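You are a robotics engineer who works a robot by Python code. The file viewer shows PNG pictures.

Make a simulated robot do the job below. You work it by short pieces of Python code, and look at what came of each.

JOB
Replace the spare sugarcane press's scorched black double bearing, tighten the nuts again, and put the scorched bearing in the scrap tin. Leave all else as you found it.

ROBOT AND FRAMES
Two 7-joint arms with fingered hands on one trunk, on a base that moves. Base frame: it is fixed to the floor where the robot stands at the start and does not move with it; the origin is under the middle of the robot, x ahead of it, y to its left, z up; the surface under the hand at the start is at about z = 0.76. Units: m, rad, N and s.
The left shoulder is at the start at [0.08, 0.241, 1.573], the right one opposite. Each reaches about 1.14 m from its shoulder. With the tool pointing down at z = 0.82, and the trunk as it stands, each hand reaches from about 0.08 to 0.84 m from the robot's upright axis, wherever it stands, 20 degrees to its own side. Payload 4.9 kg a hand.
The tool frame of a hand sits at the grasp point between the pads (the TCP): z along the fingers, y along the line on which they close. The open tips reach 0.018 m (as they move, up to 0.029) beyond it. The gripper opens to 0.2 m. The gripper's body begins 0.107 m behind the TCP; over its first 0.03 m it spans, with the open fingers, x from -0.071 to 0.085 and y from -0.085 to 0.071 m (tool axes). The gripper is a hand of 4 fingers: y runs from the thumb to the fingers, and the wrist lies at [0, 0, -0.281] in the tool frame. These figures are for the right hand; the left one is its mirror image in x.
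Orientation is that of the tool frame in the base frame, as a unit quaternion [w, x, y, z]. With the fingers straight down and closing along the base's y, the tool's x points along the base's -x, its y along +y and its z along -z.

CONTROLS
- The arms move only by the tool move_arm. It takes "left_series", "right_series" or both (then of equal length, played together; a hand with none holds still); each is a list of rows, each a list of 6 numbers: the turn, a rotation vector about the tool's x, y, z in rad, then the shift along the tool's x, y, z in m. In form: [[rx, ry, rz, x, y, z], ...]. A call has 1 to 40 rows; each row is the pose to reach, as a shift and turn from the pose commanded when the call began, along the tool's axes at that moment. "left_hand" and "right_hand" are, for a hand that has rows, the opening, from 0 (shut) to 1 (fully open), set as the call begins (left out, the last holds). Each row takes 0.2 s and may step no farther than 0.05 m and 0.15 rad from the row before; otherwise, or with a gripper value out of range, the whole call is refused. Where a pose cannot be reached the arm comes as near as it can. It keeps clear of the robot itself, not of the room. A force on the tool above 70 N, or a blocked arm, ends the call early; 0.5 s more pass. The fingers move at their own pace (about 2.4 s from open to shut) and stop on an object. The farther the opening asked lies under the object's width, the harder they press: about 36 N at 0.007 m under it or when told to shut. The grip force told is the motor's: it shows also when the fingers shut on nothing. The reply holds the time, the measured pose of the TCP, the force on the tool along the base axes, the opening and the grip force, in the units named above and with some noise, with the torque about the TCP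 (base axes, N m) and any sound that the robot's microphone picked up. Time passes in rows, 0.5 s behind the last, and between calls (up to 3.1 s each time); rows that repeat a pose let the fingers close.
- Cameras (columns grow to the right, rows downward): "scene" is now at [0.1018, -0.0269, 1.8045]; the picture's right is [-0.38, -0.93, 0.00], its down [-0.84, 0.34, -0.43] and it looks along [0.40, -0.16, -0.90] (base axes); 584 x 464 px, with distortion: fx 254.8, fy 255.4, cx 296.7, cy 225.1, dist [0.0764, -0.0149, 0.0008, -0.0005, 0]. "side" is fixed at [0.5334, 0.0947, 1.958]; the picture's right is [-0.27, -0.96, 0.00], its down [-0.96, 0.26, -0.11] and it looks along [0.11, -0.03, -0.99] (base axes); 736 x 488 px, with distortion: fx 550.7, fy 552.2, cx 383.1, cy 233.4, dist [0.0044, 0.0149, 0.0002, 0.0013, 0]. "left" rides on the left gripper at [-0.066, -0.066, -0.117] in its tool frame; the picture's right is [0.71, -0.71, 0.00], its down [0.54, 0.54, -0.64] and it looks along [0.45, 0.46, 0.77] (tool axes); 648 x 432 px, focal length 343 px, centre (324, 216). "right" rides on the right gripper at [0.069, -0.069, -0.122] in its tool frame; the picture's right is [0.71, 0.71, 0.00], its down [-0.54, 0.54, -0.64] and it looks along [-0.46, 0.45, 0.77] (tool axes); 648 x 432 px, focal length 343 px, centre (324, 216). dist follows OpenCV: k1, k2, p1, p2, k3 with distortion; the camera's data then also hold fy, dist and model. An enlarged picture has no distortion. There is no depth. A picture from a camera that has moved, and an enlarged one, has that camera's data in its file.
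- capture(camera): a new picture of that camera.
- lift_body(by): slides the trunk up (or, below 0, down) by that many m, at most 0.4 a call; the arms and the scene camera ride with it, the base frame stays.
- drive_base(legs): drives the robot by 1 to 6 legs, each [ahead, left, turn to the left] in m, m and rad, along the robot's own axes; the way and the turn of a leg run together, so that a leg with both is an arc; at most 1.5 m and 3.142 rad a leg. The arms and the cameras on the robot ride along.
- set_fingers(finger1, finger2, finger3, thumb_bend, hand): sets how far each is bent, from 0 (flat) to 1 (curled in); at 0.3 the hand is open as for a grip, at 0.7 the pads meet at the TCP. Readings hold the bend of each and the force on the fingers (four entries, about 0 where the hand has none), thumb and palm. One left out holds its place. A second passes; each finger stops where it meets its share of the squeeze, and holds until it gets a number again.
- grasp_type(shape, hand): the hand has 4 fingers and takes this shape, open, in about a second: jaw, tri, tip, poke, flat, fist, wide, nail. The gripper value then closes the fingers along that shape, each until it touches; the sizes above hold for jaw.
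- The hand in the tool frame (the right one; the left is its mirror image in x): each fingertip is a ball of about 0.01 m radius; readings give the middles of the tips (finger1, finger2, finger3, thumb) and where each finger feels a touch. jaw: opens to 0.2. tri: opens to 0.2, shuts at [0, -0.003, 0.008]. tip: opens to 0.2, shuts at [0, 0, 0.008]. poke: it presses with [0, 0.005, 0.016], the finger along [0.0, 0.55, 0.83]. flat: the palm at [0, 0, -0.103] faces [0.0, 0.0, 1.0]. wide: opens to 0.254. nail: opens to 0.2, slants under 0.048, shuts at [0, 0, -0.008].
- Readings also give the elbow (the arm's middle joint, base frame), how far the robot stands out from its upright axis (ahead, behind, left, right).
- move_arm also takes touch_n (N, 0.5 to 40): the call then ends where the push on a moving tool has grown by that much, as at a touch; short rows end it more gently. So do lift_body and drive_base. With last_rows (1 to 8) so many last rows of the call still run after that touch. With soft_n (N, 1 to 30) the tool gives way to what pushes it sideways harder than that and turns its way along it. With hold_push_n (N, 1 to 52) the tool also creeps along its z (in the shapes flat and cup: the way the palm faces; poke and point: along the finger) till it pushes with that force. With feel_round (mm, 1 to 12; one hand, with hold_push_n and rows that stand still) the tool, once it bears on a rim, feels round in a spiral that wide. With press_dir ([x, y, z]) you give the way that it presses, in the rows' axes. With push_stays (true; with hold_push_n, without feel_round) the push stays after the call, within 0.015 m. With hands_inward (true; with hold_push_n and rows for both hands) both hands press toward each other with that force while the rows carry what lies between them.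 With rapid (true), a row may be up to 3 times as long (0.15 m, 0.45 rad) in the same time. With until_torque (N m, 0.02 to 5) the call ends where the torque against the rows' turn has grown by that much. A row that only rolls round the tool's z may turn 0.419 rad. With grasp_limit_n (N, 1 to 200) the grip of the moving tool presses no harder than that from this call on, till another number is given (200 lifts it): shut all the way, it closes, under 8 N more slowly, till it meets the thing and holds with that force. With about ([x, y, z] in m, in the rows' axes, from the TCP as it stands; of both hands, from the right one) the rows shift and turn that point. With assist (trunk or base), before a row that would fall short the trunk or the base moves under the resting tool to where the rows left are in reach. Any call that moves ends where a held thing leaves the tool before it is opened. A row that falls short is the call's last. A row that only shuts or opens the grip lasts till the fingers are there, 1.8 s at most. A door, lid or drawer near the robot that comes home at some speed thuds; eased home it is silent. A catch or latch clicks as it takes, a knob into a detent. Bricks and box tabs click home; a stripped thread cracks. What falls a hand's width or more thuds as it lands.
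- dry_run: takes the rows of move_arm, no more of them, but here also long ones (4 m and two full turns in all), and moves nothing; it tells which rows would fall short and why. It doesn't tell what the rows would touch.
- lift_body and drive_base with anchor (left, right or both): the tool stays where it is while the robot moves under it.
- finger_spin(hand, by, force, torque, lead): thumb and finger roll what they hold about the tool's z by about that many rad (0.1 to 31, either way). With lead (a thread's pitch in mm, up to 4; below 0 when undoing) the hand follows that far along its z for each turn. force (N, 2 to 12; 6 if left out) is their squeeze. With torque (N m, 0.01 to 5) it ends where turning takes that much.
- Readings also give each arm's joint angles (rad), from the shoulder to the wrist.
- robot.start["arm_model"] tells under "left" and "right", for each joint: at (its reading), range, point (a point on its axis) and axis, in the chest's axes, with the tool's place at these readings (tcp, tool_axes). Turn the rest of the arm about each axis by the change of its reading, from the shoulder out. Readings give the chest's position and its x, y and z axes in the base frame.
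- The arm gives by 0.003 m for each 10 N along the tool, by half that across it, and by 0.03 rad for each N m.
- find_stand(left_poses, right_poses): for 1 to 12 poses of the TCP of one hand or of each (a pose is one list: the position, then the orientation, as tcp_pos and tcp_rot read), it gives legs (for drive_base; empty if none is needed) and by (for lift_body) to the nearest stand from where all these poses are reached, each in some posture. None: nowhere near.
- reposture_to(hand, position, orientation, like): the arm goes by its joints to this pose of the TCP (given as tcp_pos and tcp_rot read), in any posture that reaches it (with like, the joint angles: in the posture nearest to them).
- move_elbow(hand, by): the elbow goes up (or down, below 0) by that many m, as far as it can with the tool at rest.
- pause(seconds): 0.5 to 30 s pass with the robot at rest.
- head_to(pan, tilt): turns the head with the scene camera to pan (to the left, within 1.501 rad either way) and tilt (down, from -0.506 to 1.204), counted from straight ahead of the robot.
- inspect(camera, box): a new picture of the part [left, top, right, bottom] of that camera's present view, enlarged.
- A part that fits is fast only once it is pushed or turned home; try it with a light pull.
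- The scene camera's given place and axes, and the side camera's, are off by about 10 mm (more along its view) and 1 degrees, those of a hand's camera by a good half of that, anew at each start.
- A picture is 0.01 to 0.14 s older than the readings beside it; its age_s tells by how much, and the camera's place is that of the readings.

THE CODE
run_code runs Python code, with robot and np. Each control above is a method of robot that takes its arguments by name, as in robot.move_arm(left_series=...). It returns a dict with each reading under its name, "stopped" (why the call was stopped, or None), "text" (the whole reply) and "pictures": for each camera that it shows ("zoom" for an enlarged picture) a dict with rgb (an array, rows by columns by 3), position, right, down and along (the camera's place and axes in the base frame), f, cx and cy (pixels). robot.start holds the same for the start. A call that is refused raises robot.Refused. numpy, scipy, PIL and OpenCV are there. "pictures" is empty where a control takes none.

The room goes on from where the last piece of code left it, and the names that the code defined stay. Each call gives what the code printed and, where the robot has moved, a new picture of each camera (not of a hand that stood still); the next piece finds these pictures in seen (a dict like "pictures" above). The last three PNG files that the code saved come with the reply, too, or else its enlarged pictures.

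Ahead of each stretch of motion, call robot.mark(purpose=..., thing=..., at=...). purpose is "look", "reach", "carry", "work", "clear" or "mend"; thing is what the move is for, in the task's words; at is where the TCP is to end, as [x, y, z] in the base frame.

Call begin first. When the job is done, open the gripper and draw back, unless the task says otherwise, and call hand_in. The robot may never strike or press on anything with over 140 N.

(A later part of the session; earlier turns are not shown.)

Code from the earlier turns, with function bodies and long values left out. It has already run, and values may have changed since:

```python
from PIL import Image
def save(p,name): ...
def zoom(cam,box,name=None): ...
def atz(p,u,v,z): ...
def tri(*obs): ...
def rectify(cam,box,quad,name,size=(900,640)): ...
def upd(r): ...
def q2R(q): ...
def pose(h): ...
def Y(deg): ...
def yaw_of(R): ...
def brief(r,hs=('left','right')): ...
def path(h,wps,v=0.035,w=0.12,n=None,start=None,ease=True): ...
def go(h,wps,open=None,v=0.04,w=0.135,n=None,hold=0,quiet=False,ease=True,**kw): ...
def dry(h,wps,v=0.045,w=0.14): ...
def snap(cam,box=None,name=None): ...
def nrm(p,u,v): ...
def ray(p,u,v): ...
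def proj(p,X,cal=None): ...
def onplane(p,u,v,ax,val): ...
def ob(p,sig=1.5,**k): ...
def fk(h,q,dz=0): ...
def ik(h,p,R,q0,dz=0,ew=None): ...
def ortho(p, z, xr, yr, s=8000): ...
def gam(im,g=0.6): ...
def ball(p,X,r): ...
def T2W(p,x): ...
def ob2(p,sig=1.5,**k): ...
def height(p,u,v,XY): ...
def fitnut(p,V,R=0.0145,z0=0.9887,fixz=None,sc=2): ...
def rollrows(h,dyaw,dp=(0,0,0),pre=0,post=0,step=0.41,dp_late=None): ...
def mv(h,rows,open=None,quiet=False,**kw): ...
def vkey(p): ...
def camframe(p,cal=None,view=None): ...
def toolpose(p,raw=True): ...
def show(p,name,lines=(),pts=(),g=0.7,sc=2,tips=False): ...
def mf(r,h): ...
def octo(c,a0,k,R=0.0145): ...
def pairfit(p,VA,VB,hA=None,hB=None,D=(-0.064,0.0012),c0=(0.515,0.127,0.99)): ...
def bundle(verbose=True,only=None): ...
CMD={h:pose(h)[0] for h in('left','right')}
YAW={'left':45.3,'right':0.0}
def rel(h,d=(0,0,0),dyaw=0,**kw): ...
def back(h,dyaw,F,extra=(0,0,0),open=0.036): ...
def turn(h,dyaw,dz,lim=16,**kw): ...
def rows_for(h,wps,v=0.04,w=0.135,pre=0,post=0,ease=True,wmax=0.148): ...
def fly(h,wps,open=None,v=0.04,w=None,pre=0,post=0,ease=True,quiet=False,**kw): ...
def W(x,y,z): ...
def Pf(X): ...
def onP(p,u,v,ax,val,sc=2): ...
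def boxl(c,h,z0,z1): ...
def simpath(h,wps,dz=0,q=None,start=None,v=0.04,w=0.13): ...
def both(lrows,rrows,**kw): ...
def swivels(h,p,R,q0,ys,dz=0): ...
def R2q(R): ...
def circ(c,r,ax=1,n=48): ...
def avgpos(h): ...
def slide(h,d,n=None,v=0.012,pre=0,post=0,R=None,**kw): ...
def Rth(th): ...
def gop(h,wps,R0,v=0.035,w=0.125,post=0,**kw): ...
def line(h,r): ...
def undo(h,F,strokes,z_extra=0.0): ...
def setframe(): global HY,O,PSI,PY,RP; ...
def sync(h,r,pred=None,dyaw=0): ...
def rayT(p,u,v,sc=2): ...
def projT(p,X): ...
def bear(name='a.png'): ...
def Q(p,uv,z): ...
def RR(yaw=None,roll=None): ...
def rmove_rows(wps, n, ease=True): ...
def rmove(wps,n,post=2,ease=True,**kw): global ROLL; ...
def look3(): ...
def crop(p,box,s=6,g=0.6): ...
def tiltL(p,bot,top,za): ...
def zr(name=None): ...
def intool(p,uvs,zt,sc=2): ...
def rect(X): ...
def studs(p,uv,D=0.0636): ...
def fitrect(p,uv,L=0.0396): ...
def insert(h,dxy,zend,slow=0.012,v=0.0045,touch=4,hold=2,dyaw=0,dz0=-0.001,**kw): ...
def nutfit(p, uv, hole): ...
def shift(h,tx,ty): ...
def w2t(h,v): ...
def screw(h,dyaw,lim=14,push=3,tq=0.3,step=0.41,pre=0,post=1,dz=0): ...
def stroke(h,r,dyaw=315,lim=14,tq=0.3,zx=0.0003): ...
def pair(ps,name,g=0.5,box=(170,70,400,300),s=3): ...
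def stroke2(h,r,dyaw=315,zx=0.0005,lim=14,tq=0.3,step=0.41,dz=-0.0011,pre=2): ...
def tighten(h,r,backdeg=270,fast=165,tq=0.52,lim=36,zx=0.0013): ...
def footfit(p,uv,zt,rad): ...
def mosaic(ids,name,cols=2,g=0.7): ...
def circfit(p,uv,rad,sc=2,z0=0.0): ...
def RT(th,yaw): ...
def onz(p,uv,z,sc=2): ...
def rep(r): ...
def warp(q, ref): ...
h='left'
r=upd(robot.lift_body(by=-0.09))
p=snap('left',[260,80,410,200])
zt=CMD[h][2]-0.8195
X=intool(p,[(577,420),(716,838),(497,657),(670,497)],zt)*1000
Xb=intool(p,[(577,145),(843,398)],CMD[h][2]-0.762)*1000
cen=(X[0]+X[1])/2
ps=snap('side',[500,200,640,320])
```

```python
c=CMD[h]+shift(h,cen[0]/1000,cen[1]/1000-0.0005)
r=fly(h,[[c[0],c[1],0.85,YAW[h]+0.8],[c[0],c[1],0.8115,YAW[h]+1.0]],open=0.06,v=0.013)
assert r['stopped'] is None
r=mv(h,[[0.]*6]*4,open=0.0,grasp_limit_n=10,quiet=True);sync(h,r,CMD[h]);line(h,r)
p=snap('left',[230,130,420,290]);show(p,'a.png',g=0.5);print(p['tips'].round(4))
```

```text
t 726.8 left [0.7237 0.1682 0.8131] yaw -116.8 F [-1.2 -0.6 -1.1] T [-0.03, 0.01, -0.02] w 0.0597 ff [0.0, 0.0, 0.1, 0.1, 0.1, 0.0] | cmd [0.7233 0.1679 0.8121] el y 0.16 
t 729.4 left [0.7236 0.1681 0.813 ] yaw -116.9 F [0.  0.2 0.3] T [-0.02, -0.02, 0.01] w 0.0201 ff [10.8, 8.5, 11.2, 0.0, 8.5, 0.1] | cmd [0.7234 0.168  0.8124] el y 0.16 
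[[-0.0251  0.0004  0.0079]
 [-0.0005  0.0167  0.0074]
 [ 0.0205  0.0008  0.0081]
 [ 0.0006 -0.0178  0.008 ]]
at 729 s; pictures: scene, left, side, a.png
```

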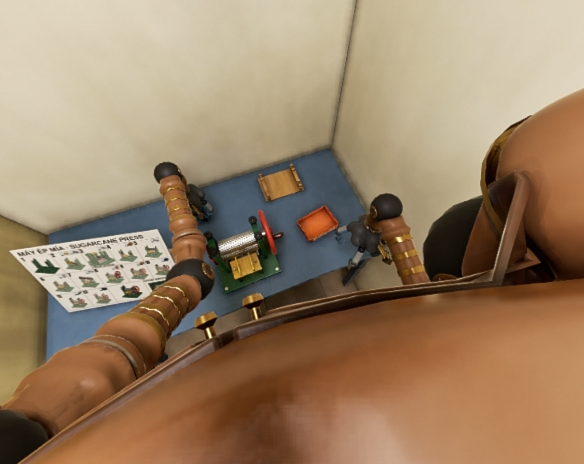

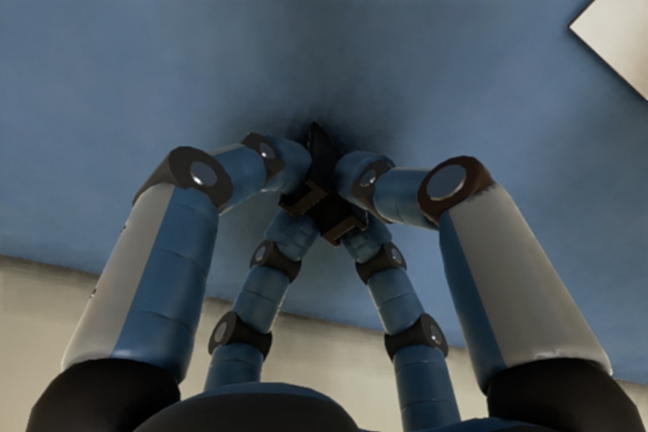

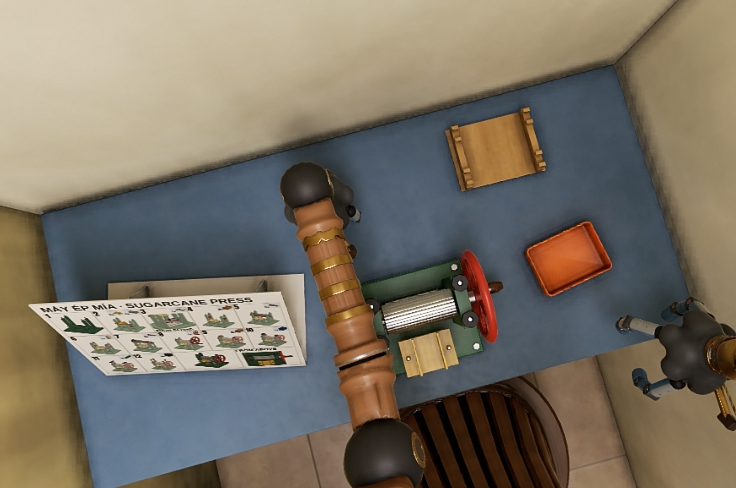

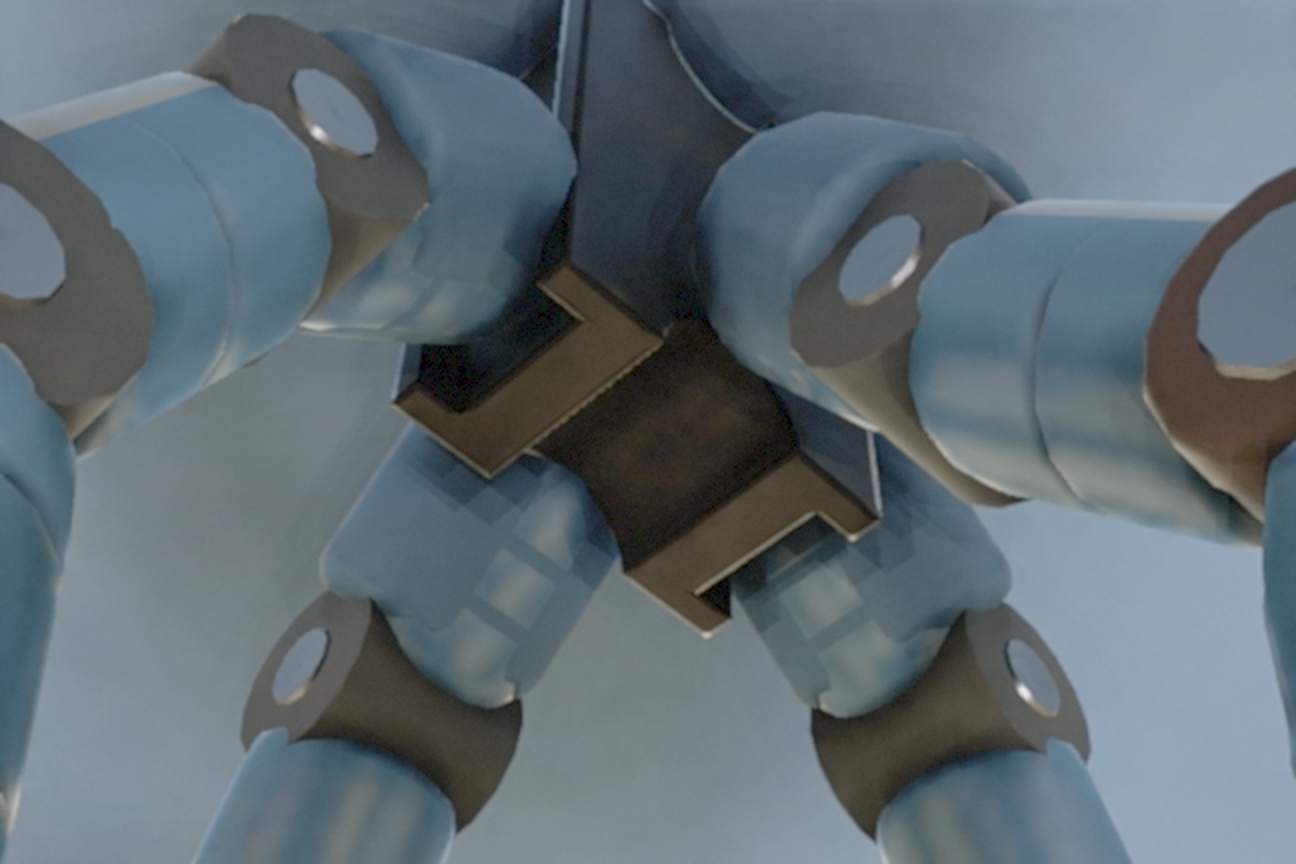

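```python
c0=CMD[h].copy();y0=YAW[h]
wps=[[c0[0],c0[1],0.84,y0],[0.718,0.125,0.895,-108],[0.70,-0.04,0.905,-85],[0.625,-0.205,0.90,-60],[0.535,-0.276,0.885,-44],[0.504,-0.286,0.865,-40]]
rows,X=rows_for(h,wps,0.033,0.13,0,1)
d=robot.dry_run(left_series=rows);print(len(rows),d['text'])
assert 'every row is in reach' in d['text']
robot.mark(purpose='carry',thing='scorched bearing to the scrap tin',at=[0.504,-0.286,0.814])
r=fly(h,wps,v=0.033,w=0.13,post=1)
print([l for l in r['text'].split('\n') if 'leant' in l or 'heard' in l or 'stands' in l],r['left_elbow'],r['right_elbow'],r['left_joint angles'])
p=snap('left');show(p,'a.png')
pr=snap('right',[250,130,520,330]);show(pr,'b.png')
```

```text
21 every row is in reach
left fingertips at the last pose, as now bent (base frame): [[0.523, -0.3, 0.86], [0.515, -0.27, 0.86], [0.488, -0.271, 0.86], [0.492, -0.297, 0.86]]
t 734.0 left [ 0.5034 -0.2836  0.8671] yaw -40.1 F [ 0.8 -0.1 -0.7] T [0.0, 0.0, 0.01] w 0.0206 ff [11.8, 8.6, 12.5, 0.0, 9.6, 0.1] | cmd [ 0.5039 -0.2854  0.8657] el y -0.02 
['stands out: [0.576, 0.3, 0.34, 0.444]'] [0.1819, -0.0206, 1.1939] [-0.1103, -0.3235, 1.1477] [-1.297, 0.599, 0.752, 1.093, -0.386, -1.55, 1.51]
at 734 s; pictures: scene, left, side, a.png, b.png
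```

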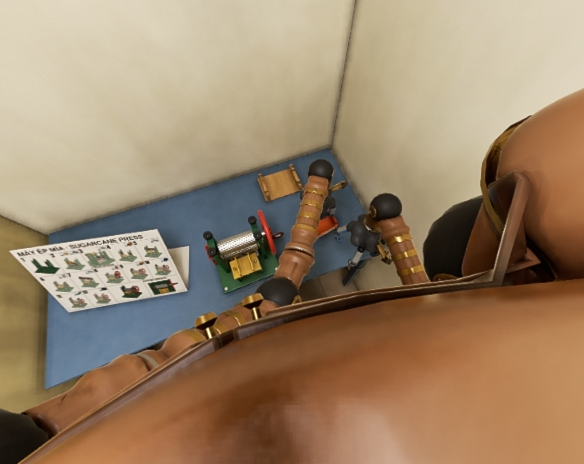

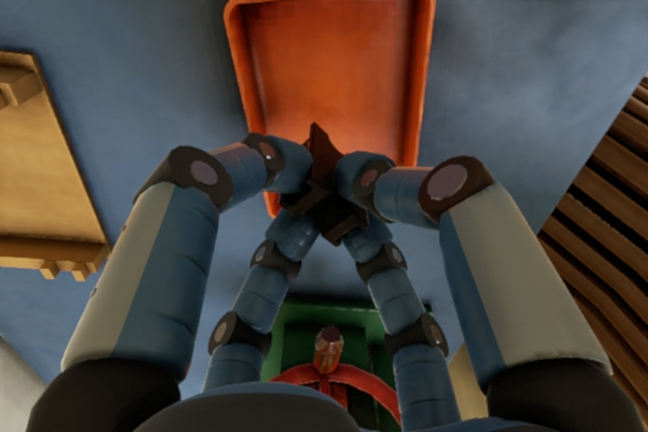

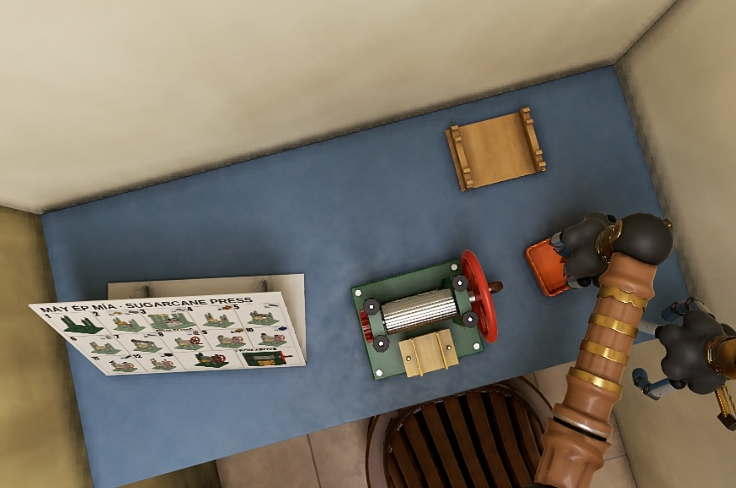

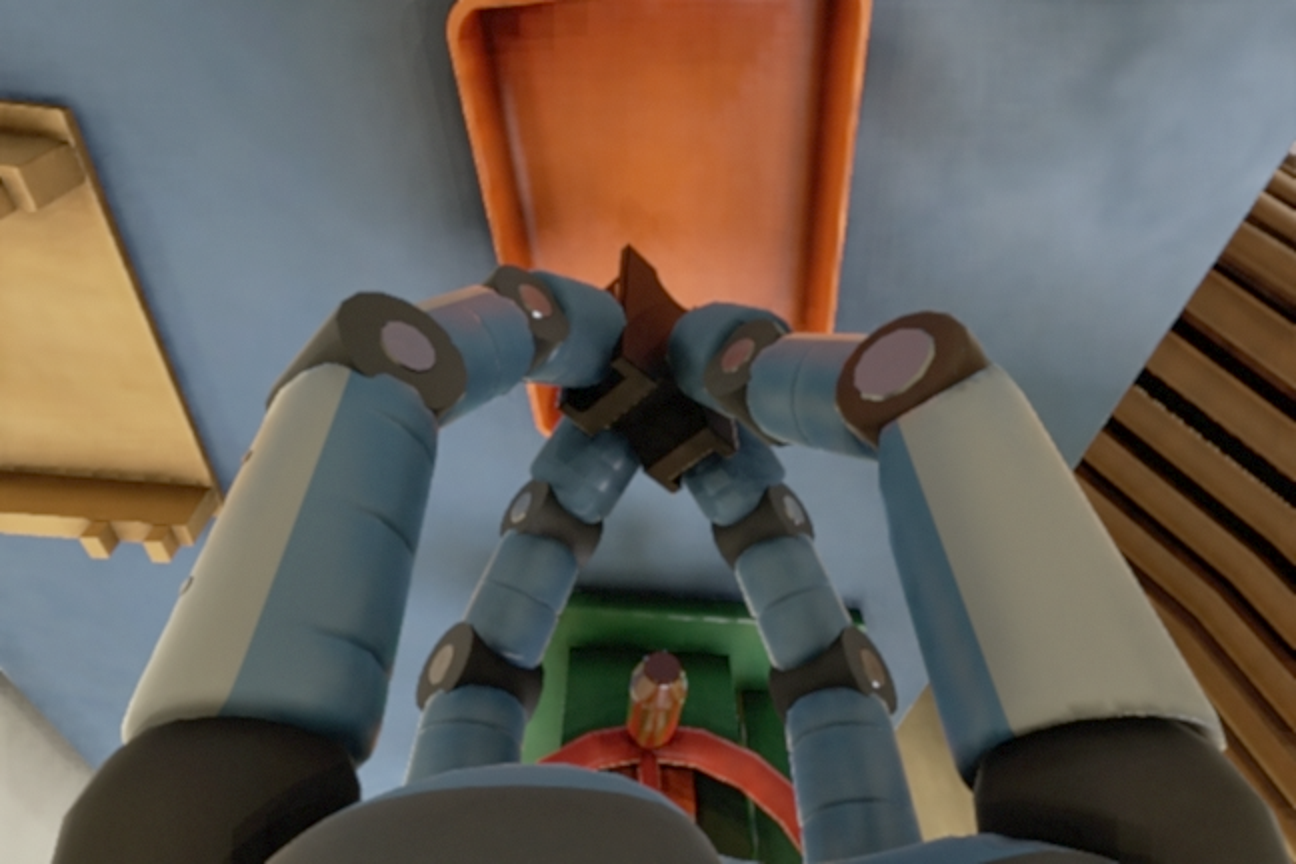

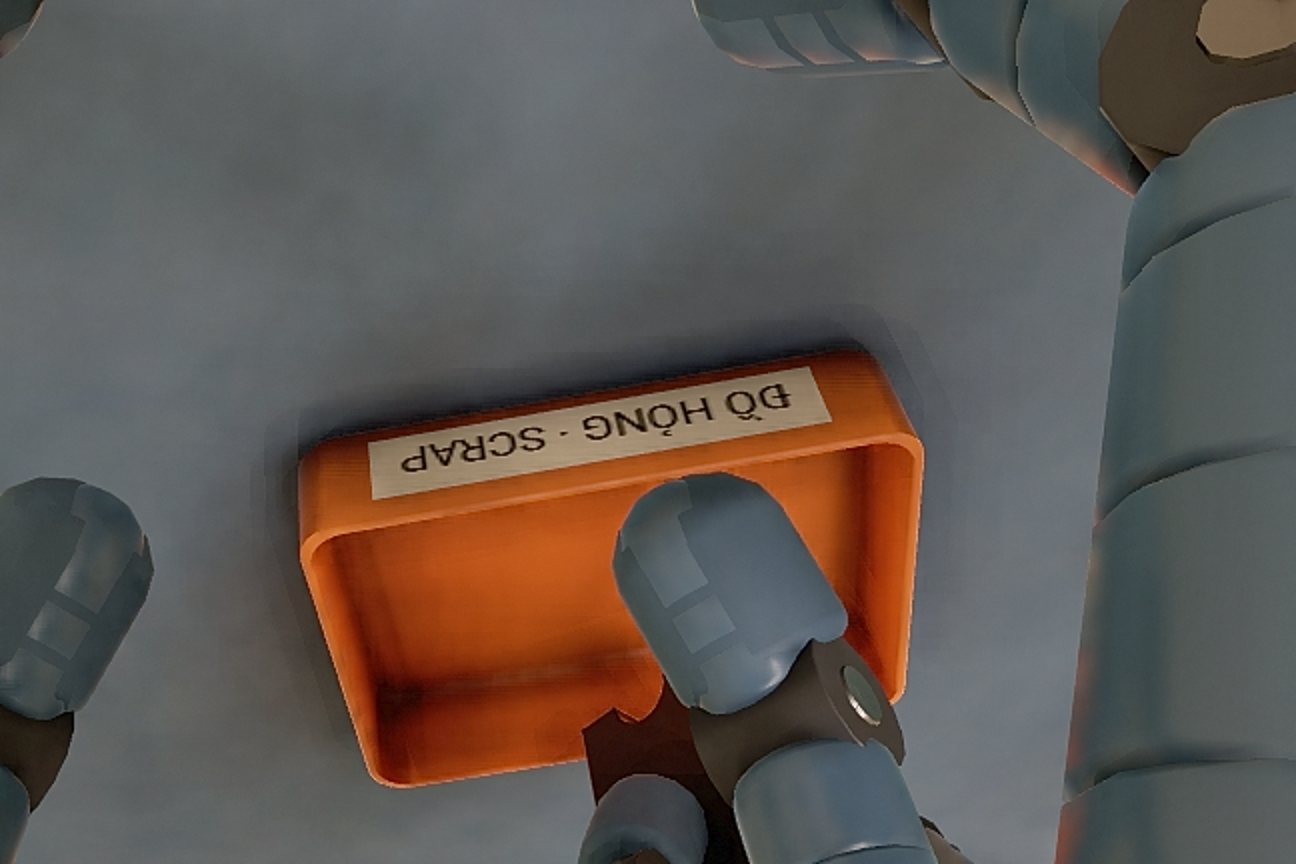

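```python
c=CMD[h].copy();Ry=Y(YAW[h])
zs=np.r_[np.arange(c[2]-0.005,0.824,-0.005),np.arange(0.822,0.8075,-0.0028)]
rows=[[0,0,0,*map(float,Ry.inv().apply(np.array([c[0]-0.002*min(1,(c[2]-z)/0.02),c[1]-0.002*min(1,(c[2]-z)/0.02),z])-c))] for z in zs]
r=mv(h,rows,quiet=True,touch_n=2.5);sync(h,r,np.r_[c[:2]-0.002,zs[-1]]);line(h,r)
print([l for l in r['text'].split('\n') if 'leant' in l or 'heard' in l])
pr=snap('right',[250,130,520,330]);show(pr,'a.png')
ps=snap('side',[335,235,515,385]);show(ps,'b.png')
```

```text
t 737.2 left [ 0.5032 -0.2858  0.8166] yaw -40.3 F [0.  0.3 1.2] T [0.0, -0.04, 0.01] w 0.0206 ff [12.4, 8.8, 12.9, 0.0, 10.4, 0.1] | cmd [ 0.5031 -0.2865  0.8166] el y -0.02 STOP stopped in row 14 (left hand): the force on the tool changed by as much as was asked; the 
[]
at 737 s; pictures: scene, left, side, a.png, b.png
```

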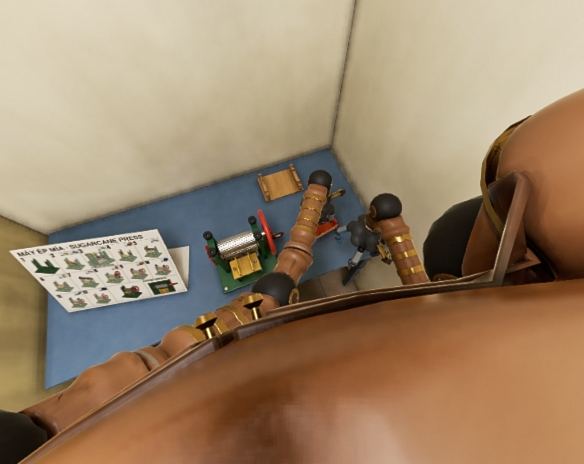

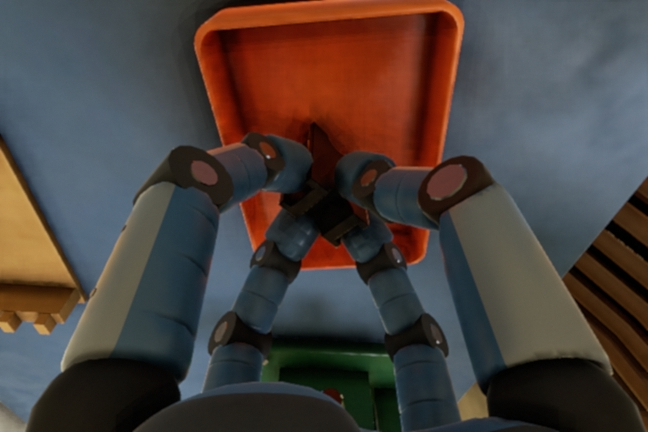

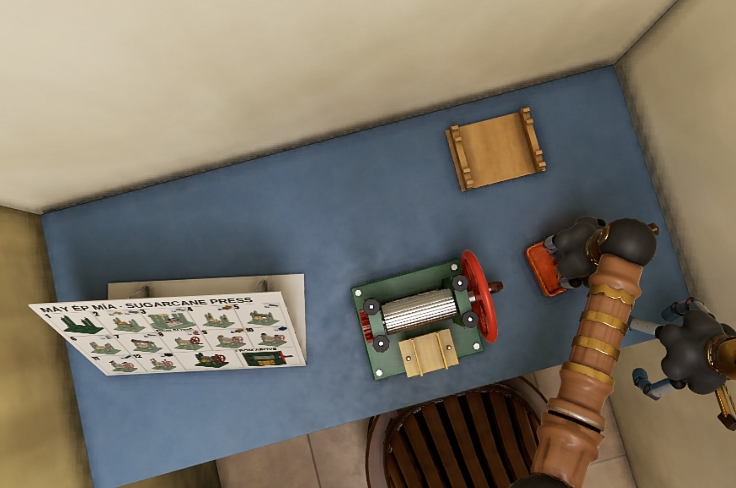

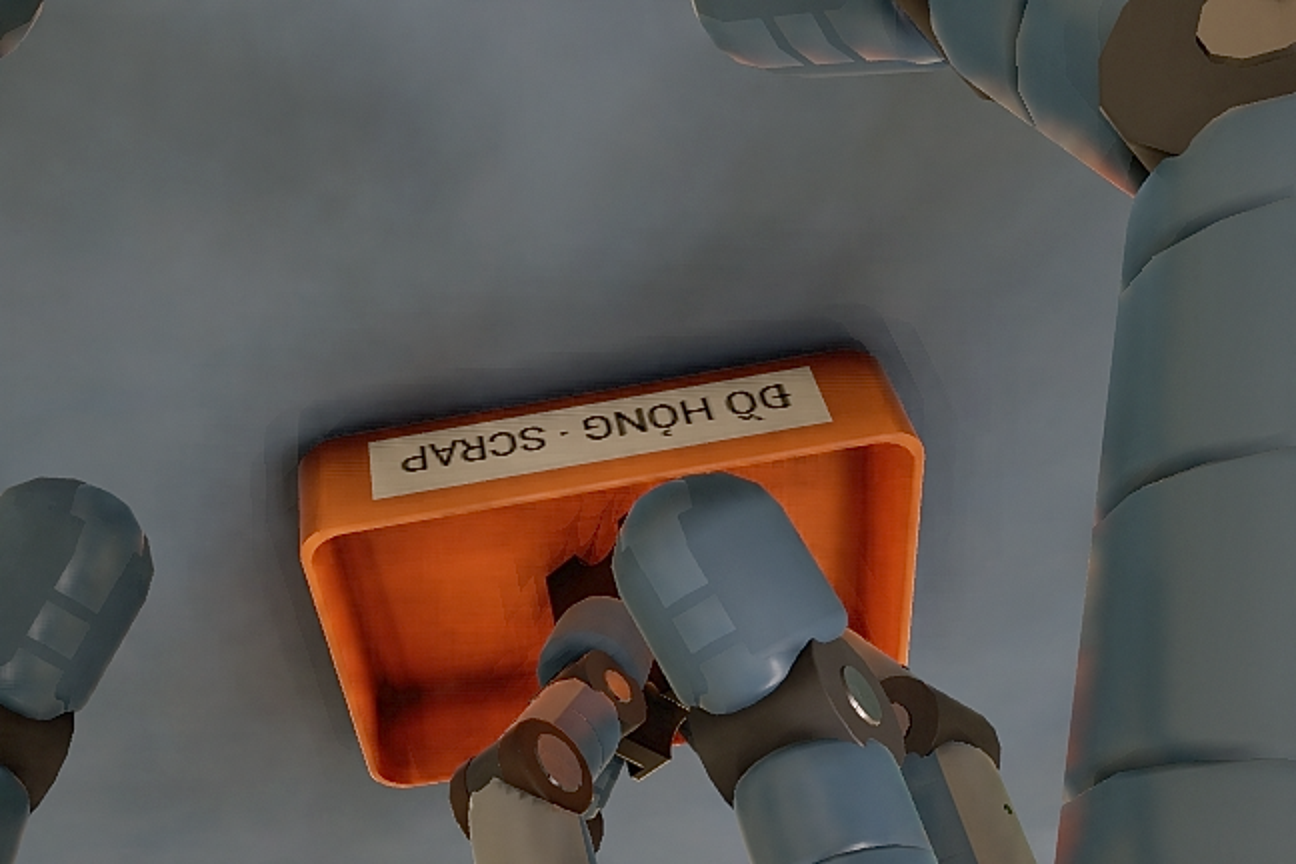

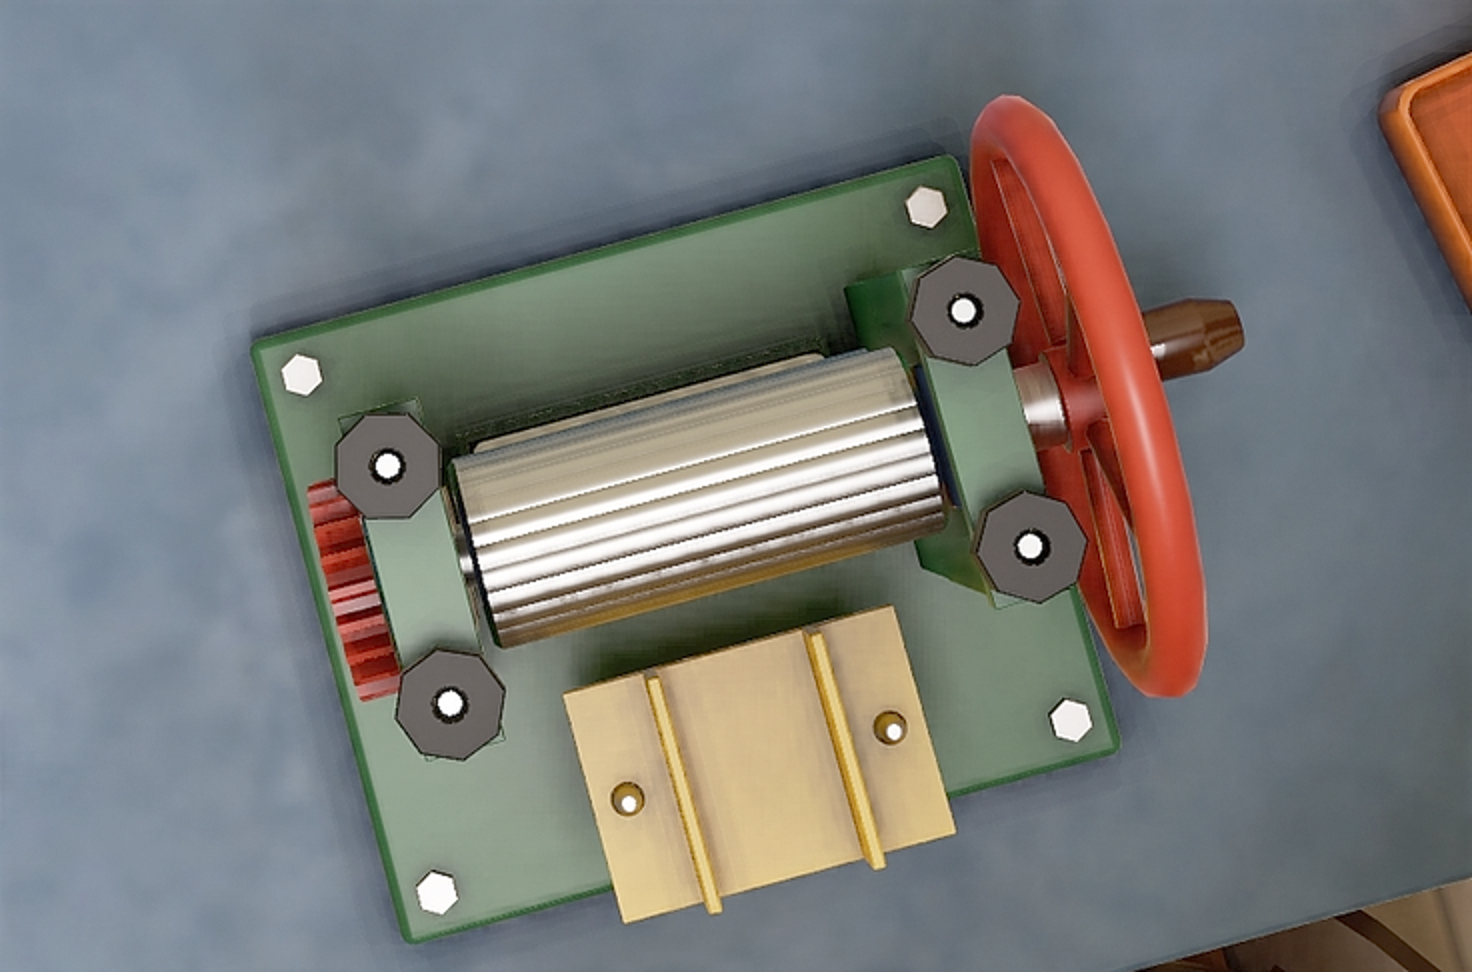

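```python
robot.mark(purpose='clear',thing='scorched bearing',at=[0.62,-0.22,0.985])
c0=CMD[h].copy();y0=YAW[h]
wps=[np.r_[c0+[0,0,0.02],y0],np.r_[c0+[0,0,0.06],y0],[0.54,-0.27,0.945,y0-4],[0.63,-0.21,0.985,y0-14]]
rows,X=rows_for(h,wps,0.028,0.13,3,0)
d=robot.dry_run(left_series=rows);print(len(rows),d['text'])
assert 'every row is in reach' in d['text']
r=fly(h,wps,open=0.075,pre=3,v=0.028,w=0.13)
print([l for l in r['text'].split('\n') if 'leant' in l or 'heard' in l or 'stands' in l],r['left_elbow'],r['right_elbow'])
pr=snap('right',[250,130,520,330]);show(pr,'a.png')
pl=snap('left');show(pl,'b.png')
ps=snap('side',[335,190,635,390]);show(ps,'c.png')
```

```text
13 every row is in reach
left fingertips at the last pose, as now bent (base frame): [[0.643, -0.228, 0.977], [0.643, -0.197, 0.976], [0.617, -0.192, 0.976], [0.614, -0.218, 0.977]]
t 741.5 left [ 0.6275 -0.2079  0.9839] yaw -54.3 F [-0.4 -0.4 -0.1] T [0.01, -0.02, 0.02] w 0.0746 ff [0.0, 0.0, 0.0, 0.0, 0.0, 0.1] | cmd [ 0.6293 -0.2096  0.9848] el y -0.01 
['stands out: [0.711, 0.3, 0.348, 0.444]'] [0.2566, -0.0144, 1.2199] [-0.1093, -0.3272, 1.1521]
at 742 s; pictures: scene, left, side, a.png, b.png, c.png
```

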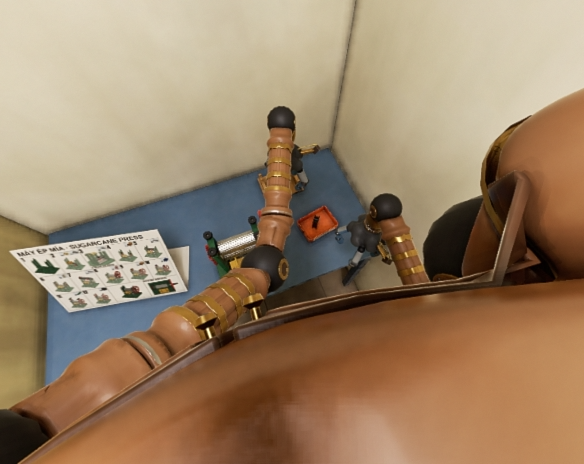

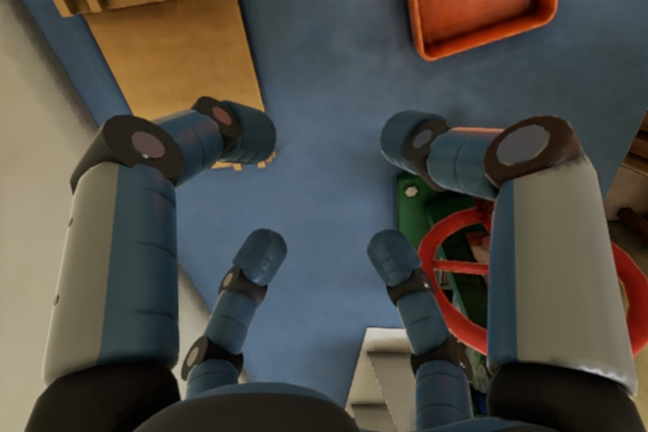

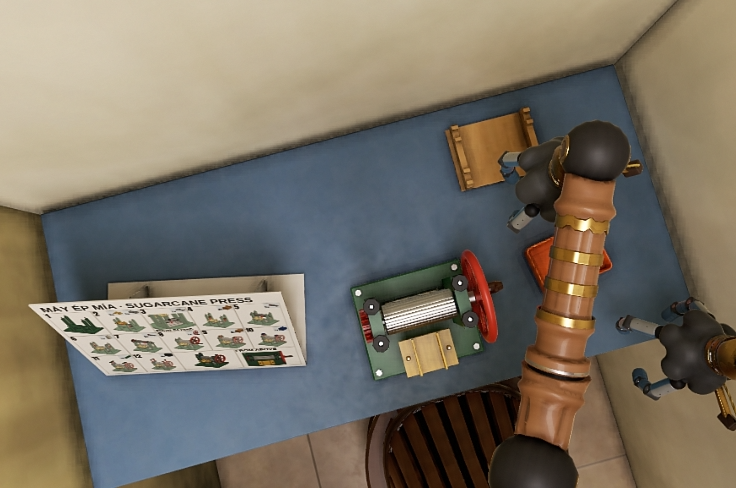

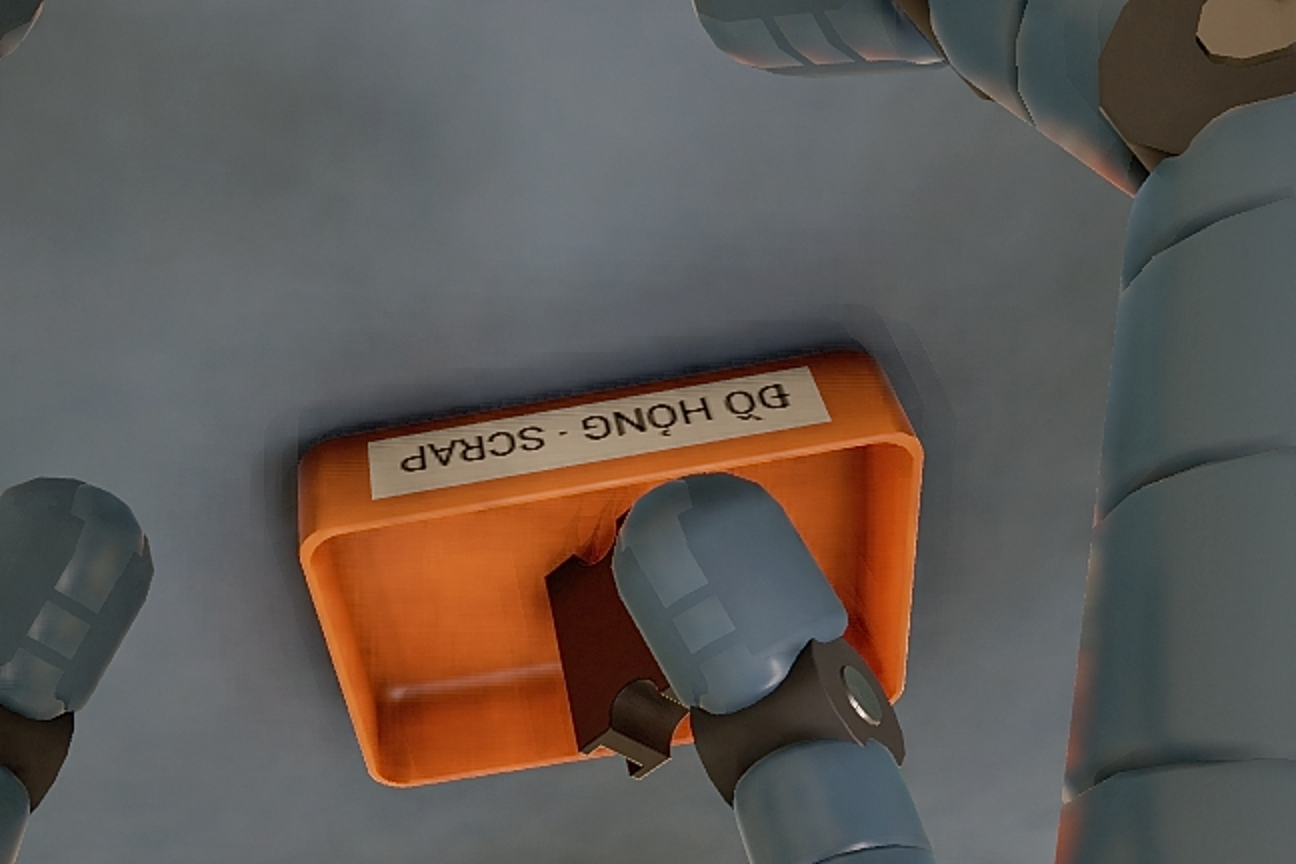

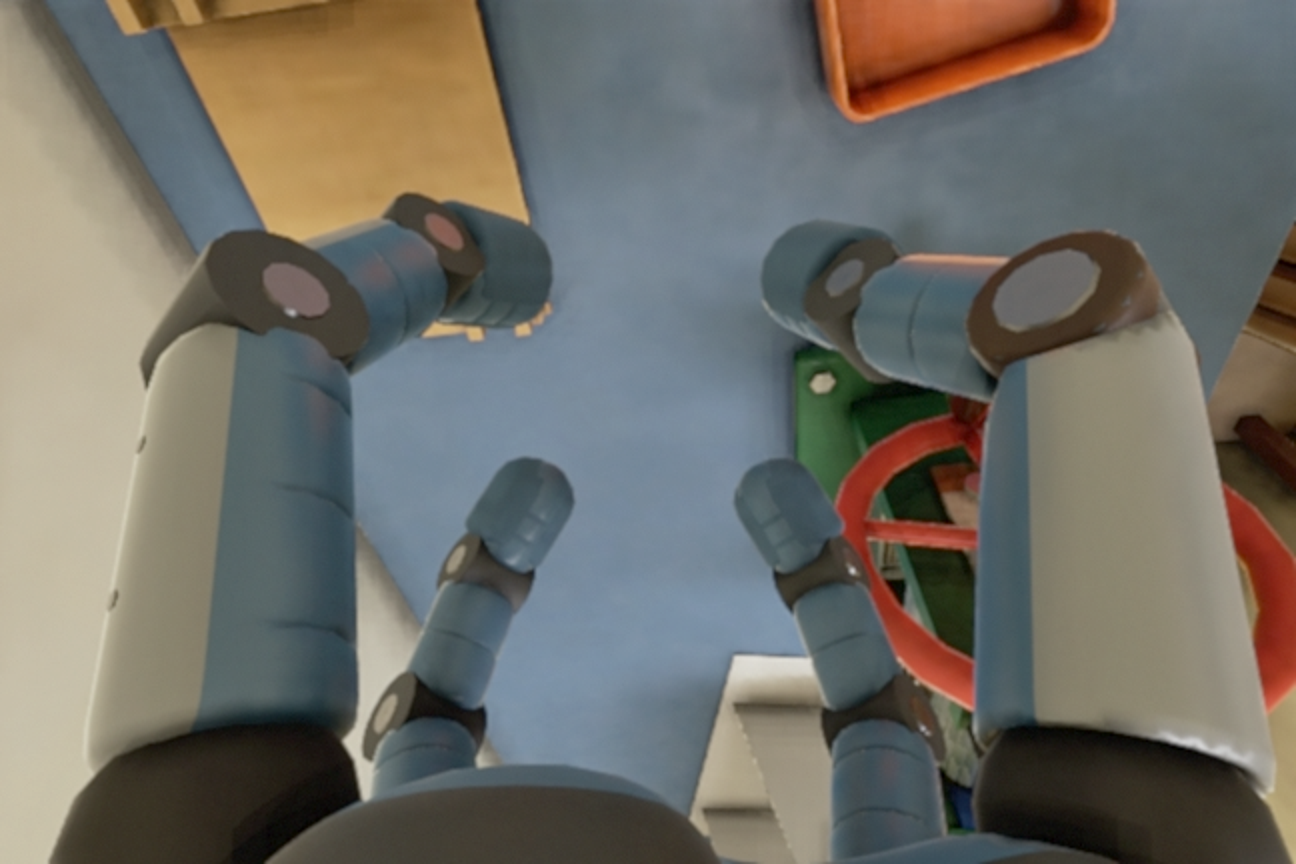

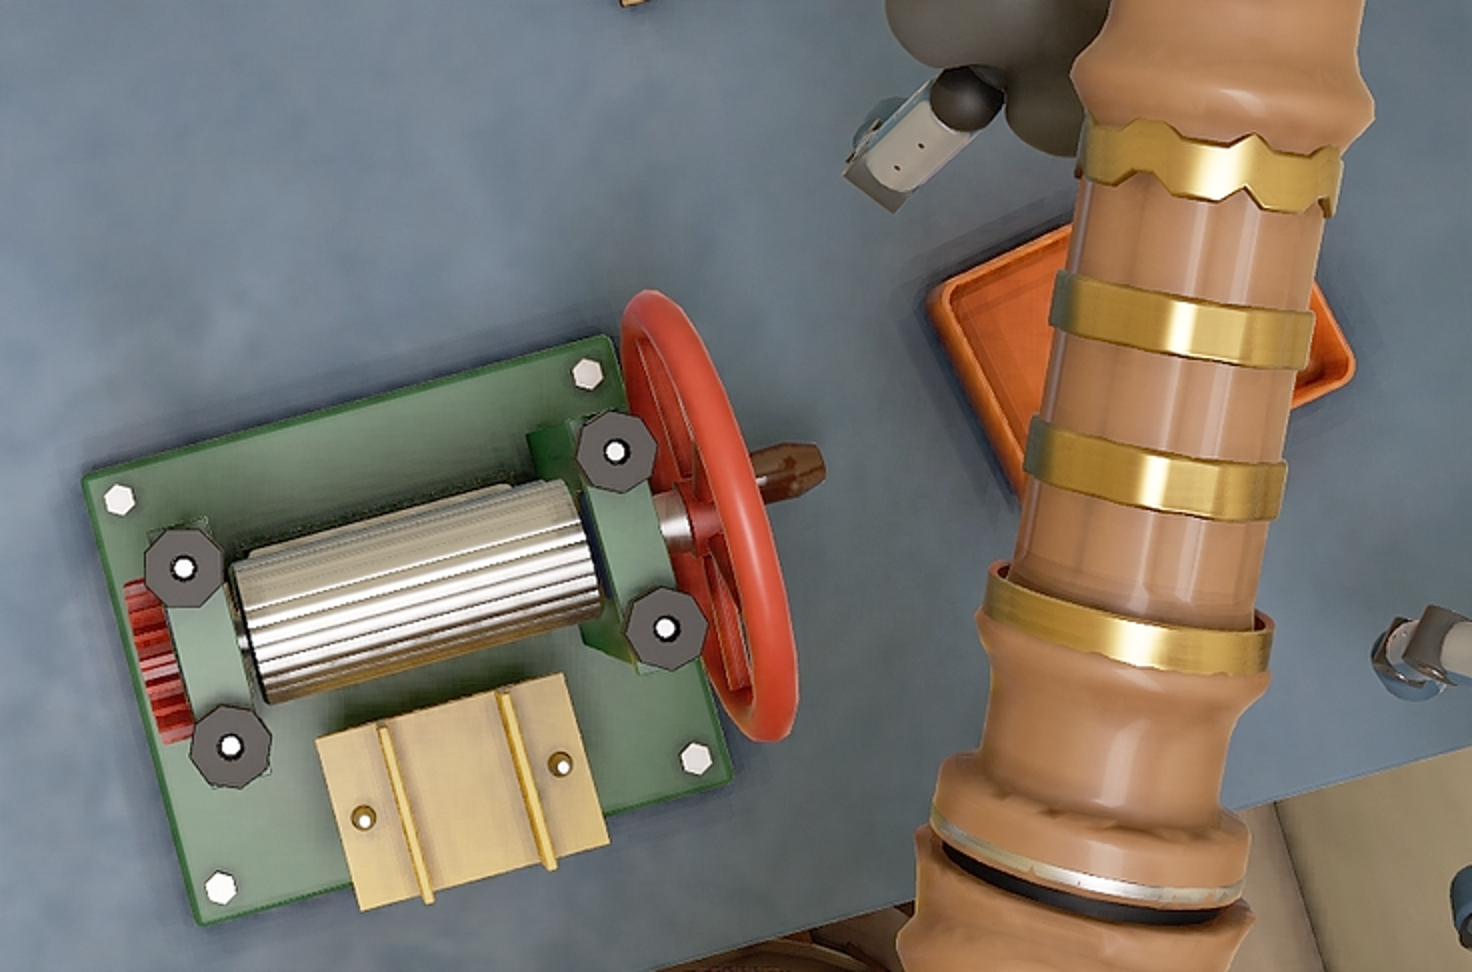

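```python
s0=robot.start['pictures']['side']['rgb'];s1=snap('side')['rgb']
df=np.abs(np.asarray(s0).astype(int)-np.asarray(s1)).clip(0,127).astype('u1')*2
Image.fromarray(np.vstack([np.hstack([s0,s1]),np.hstack([df,np.zeros_like(df)])])).save('a.png')
sc=snap('scene',[190,150,360,300]);show(sc,'b.png')
sm=snap('side',[20,280,320,385]);show(sm,'c.png')
```

```text
at 742 s; pictures: a.png, b.png, c.png
```

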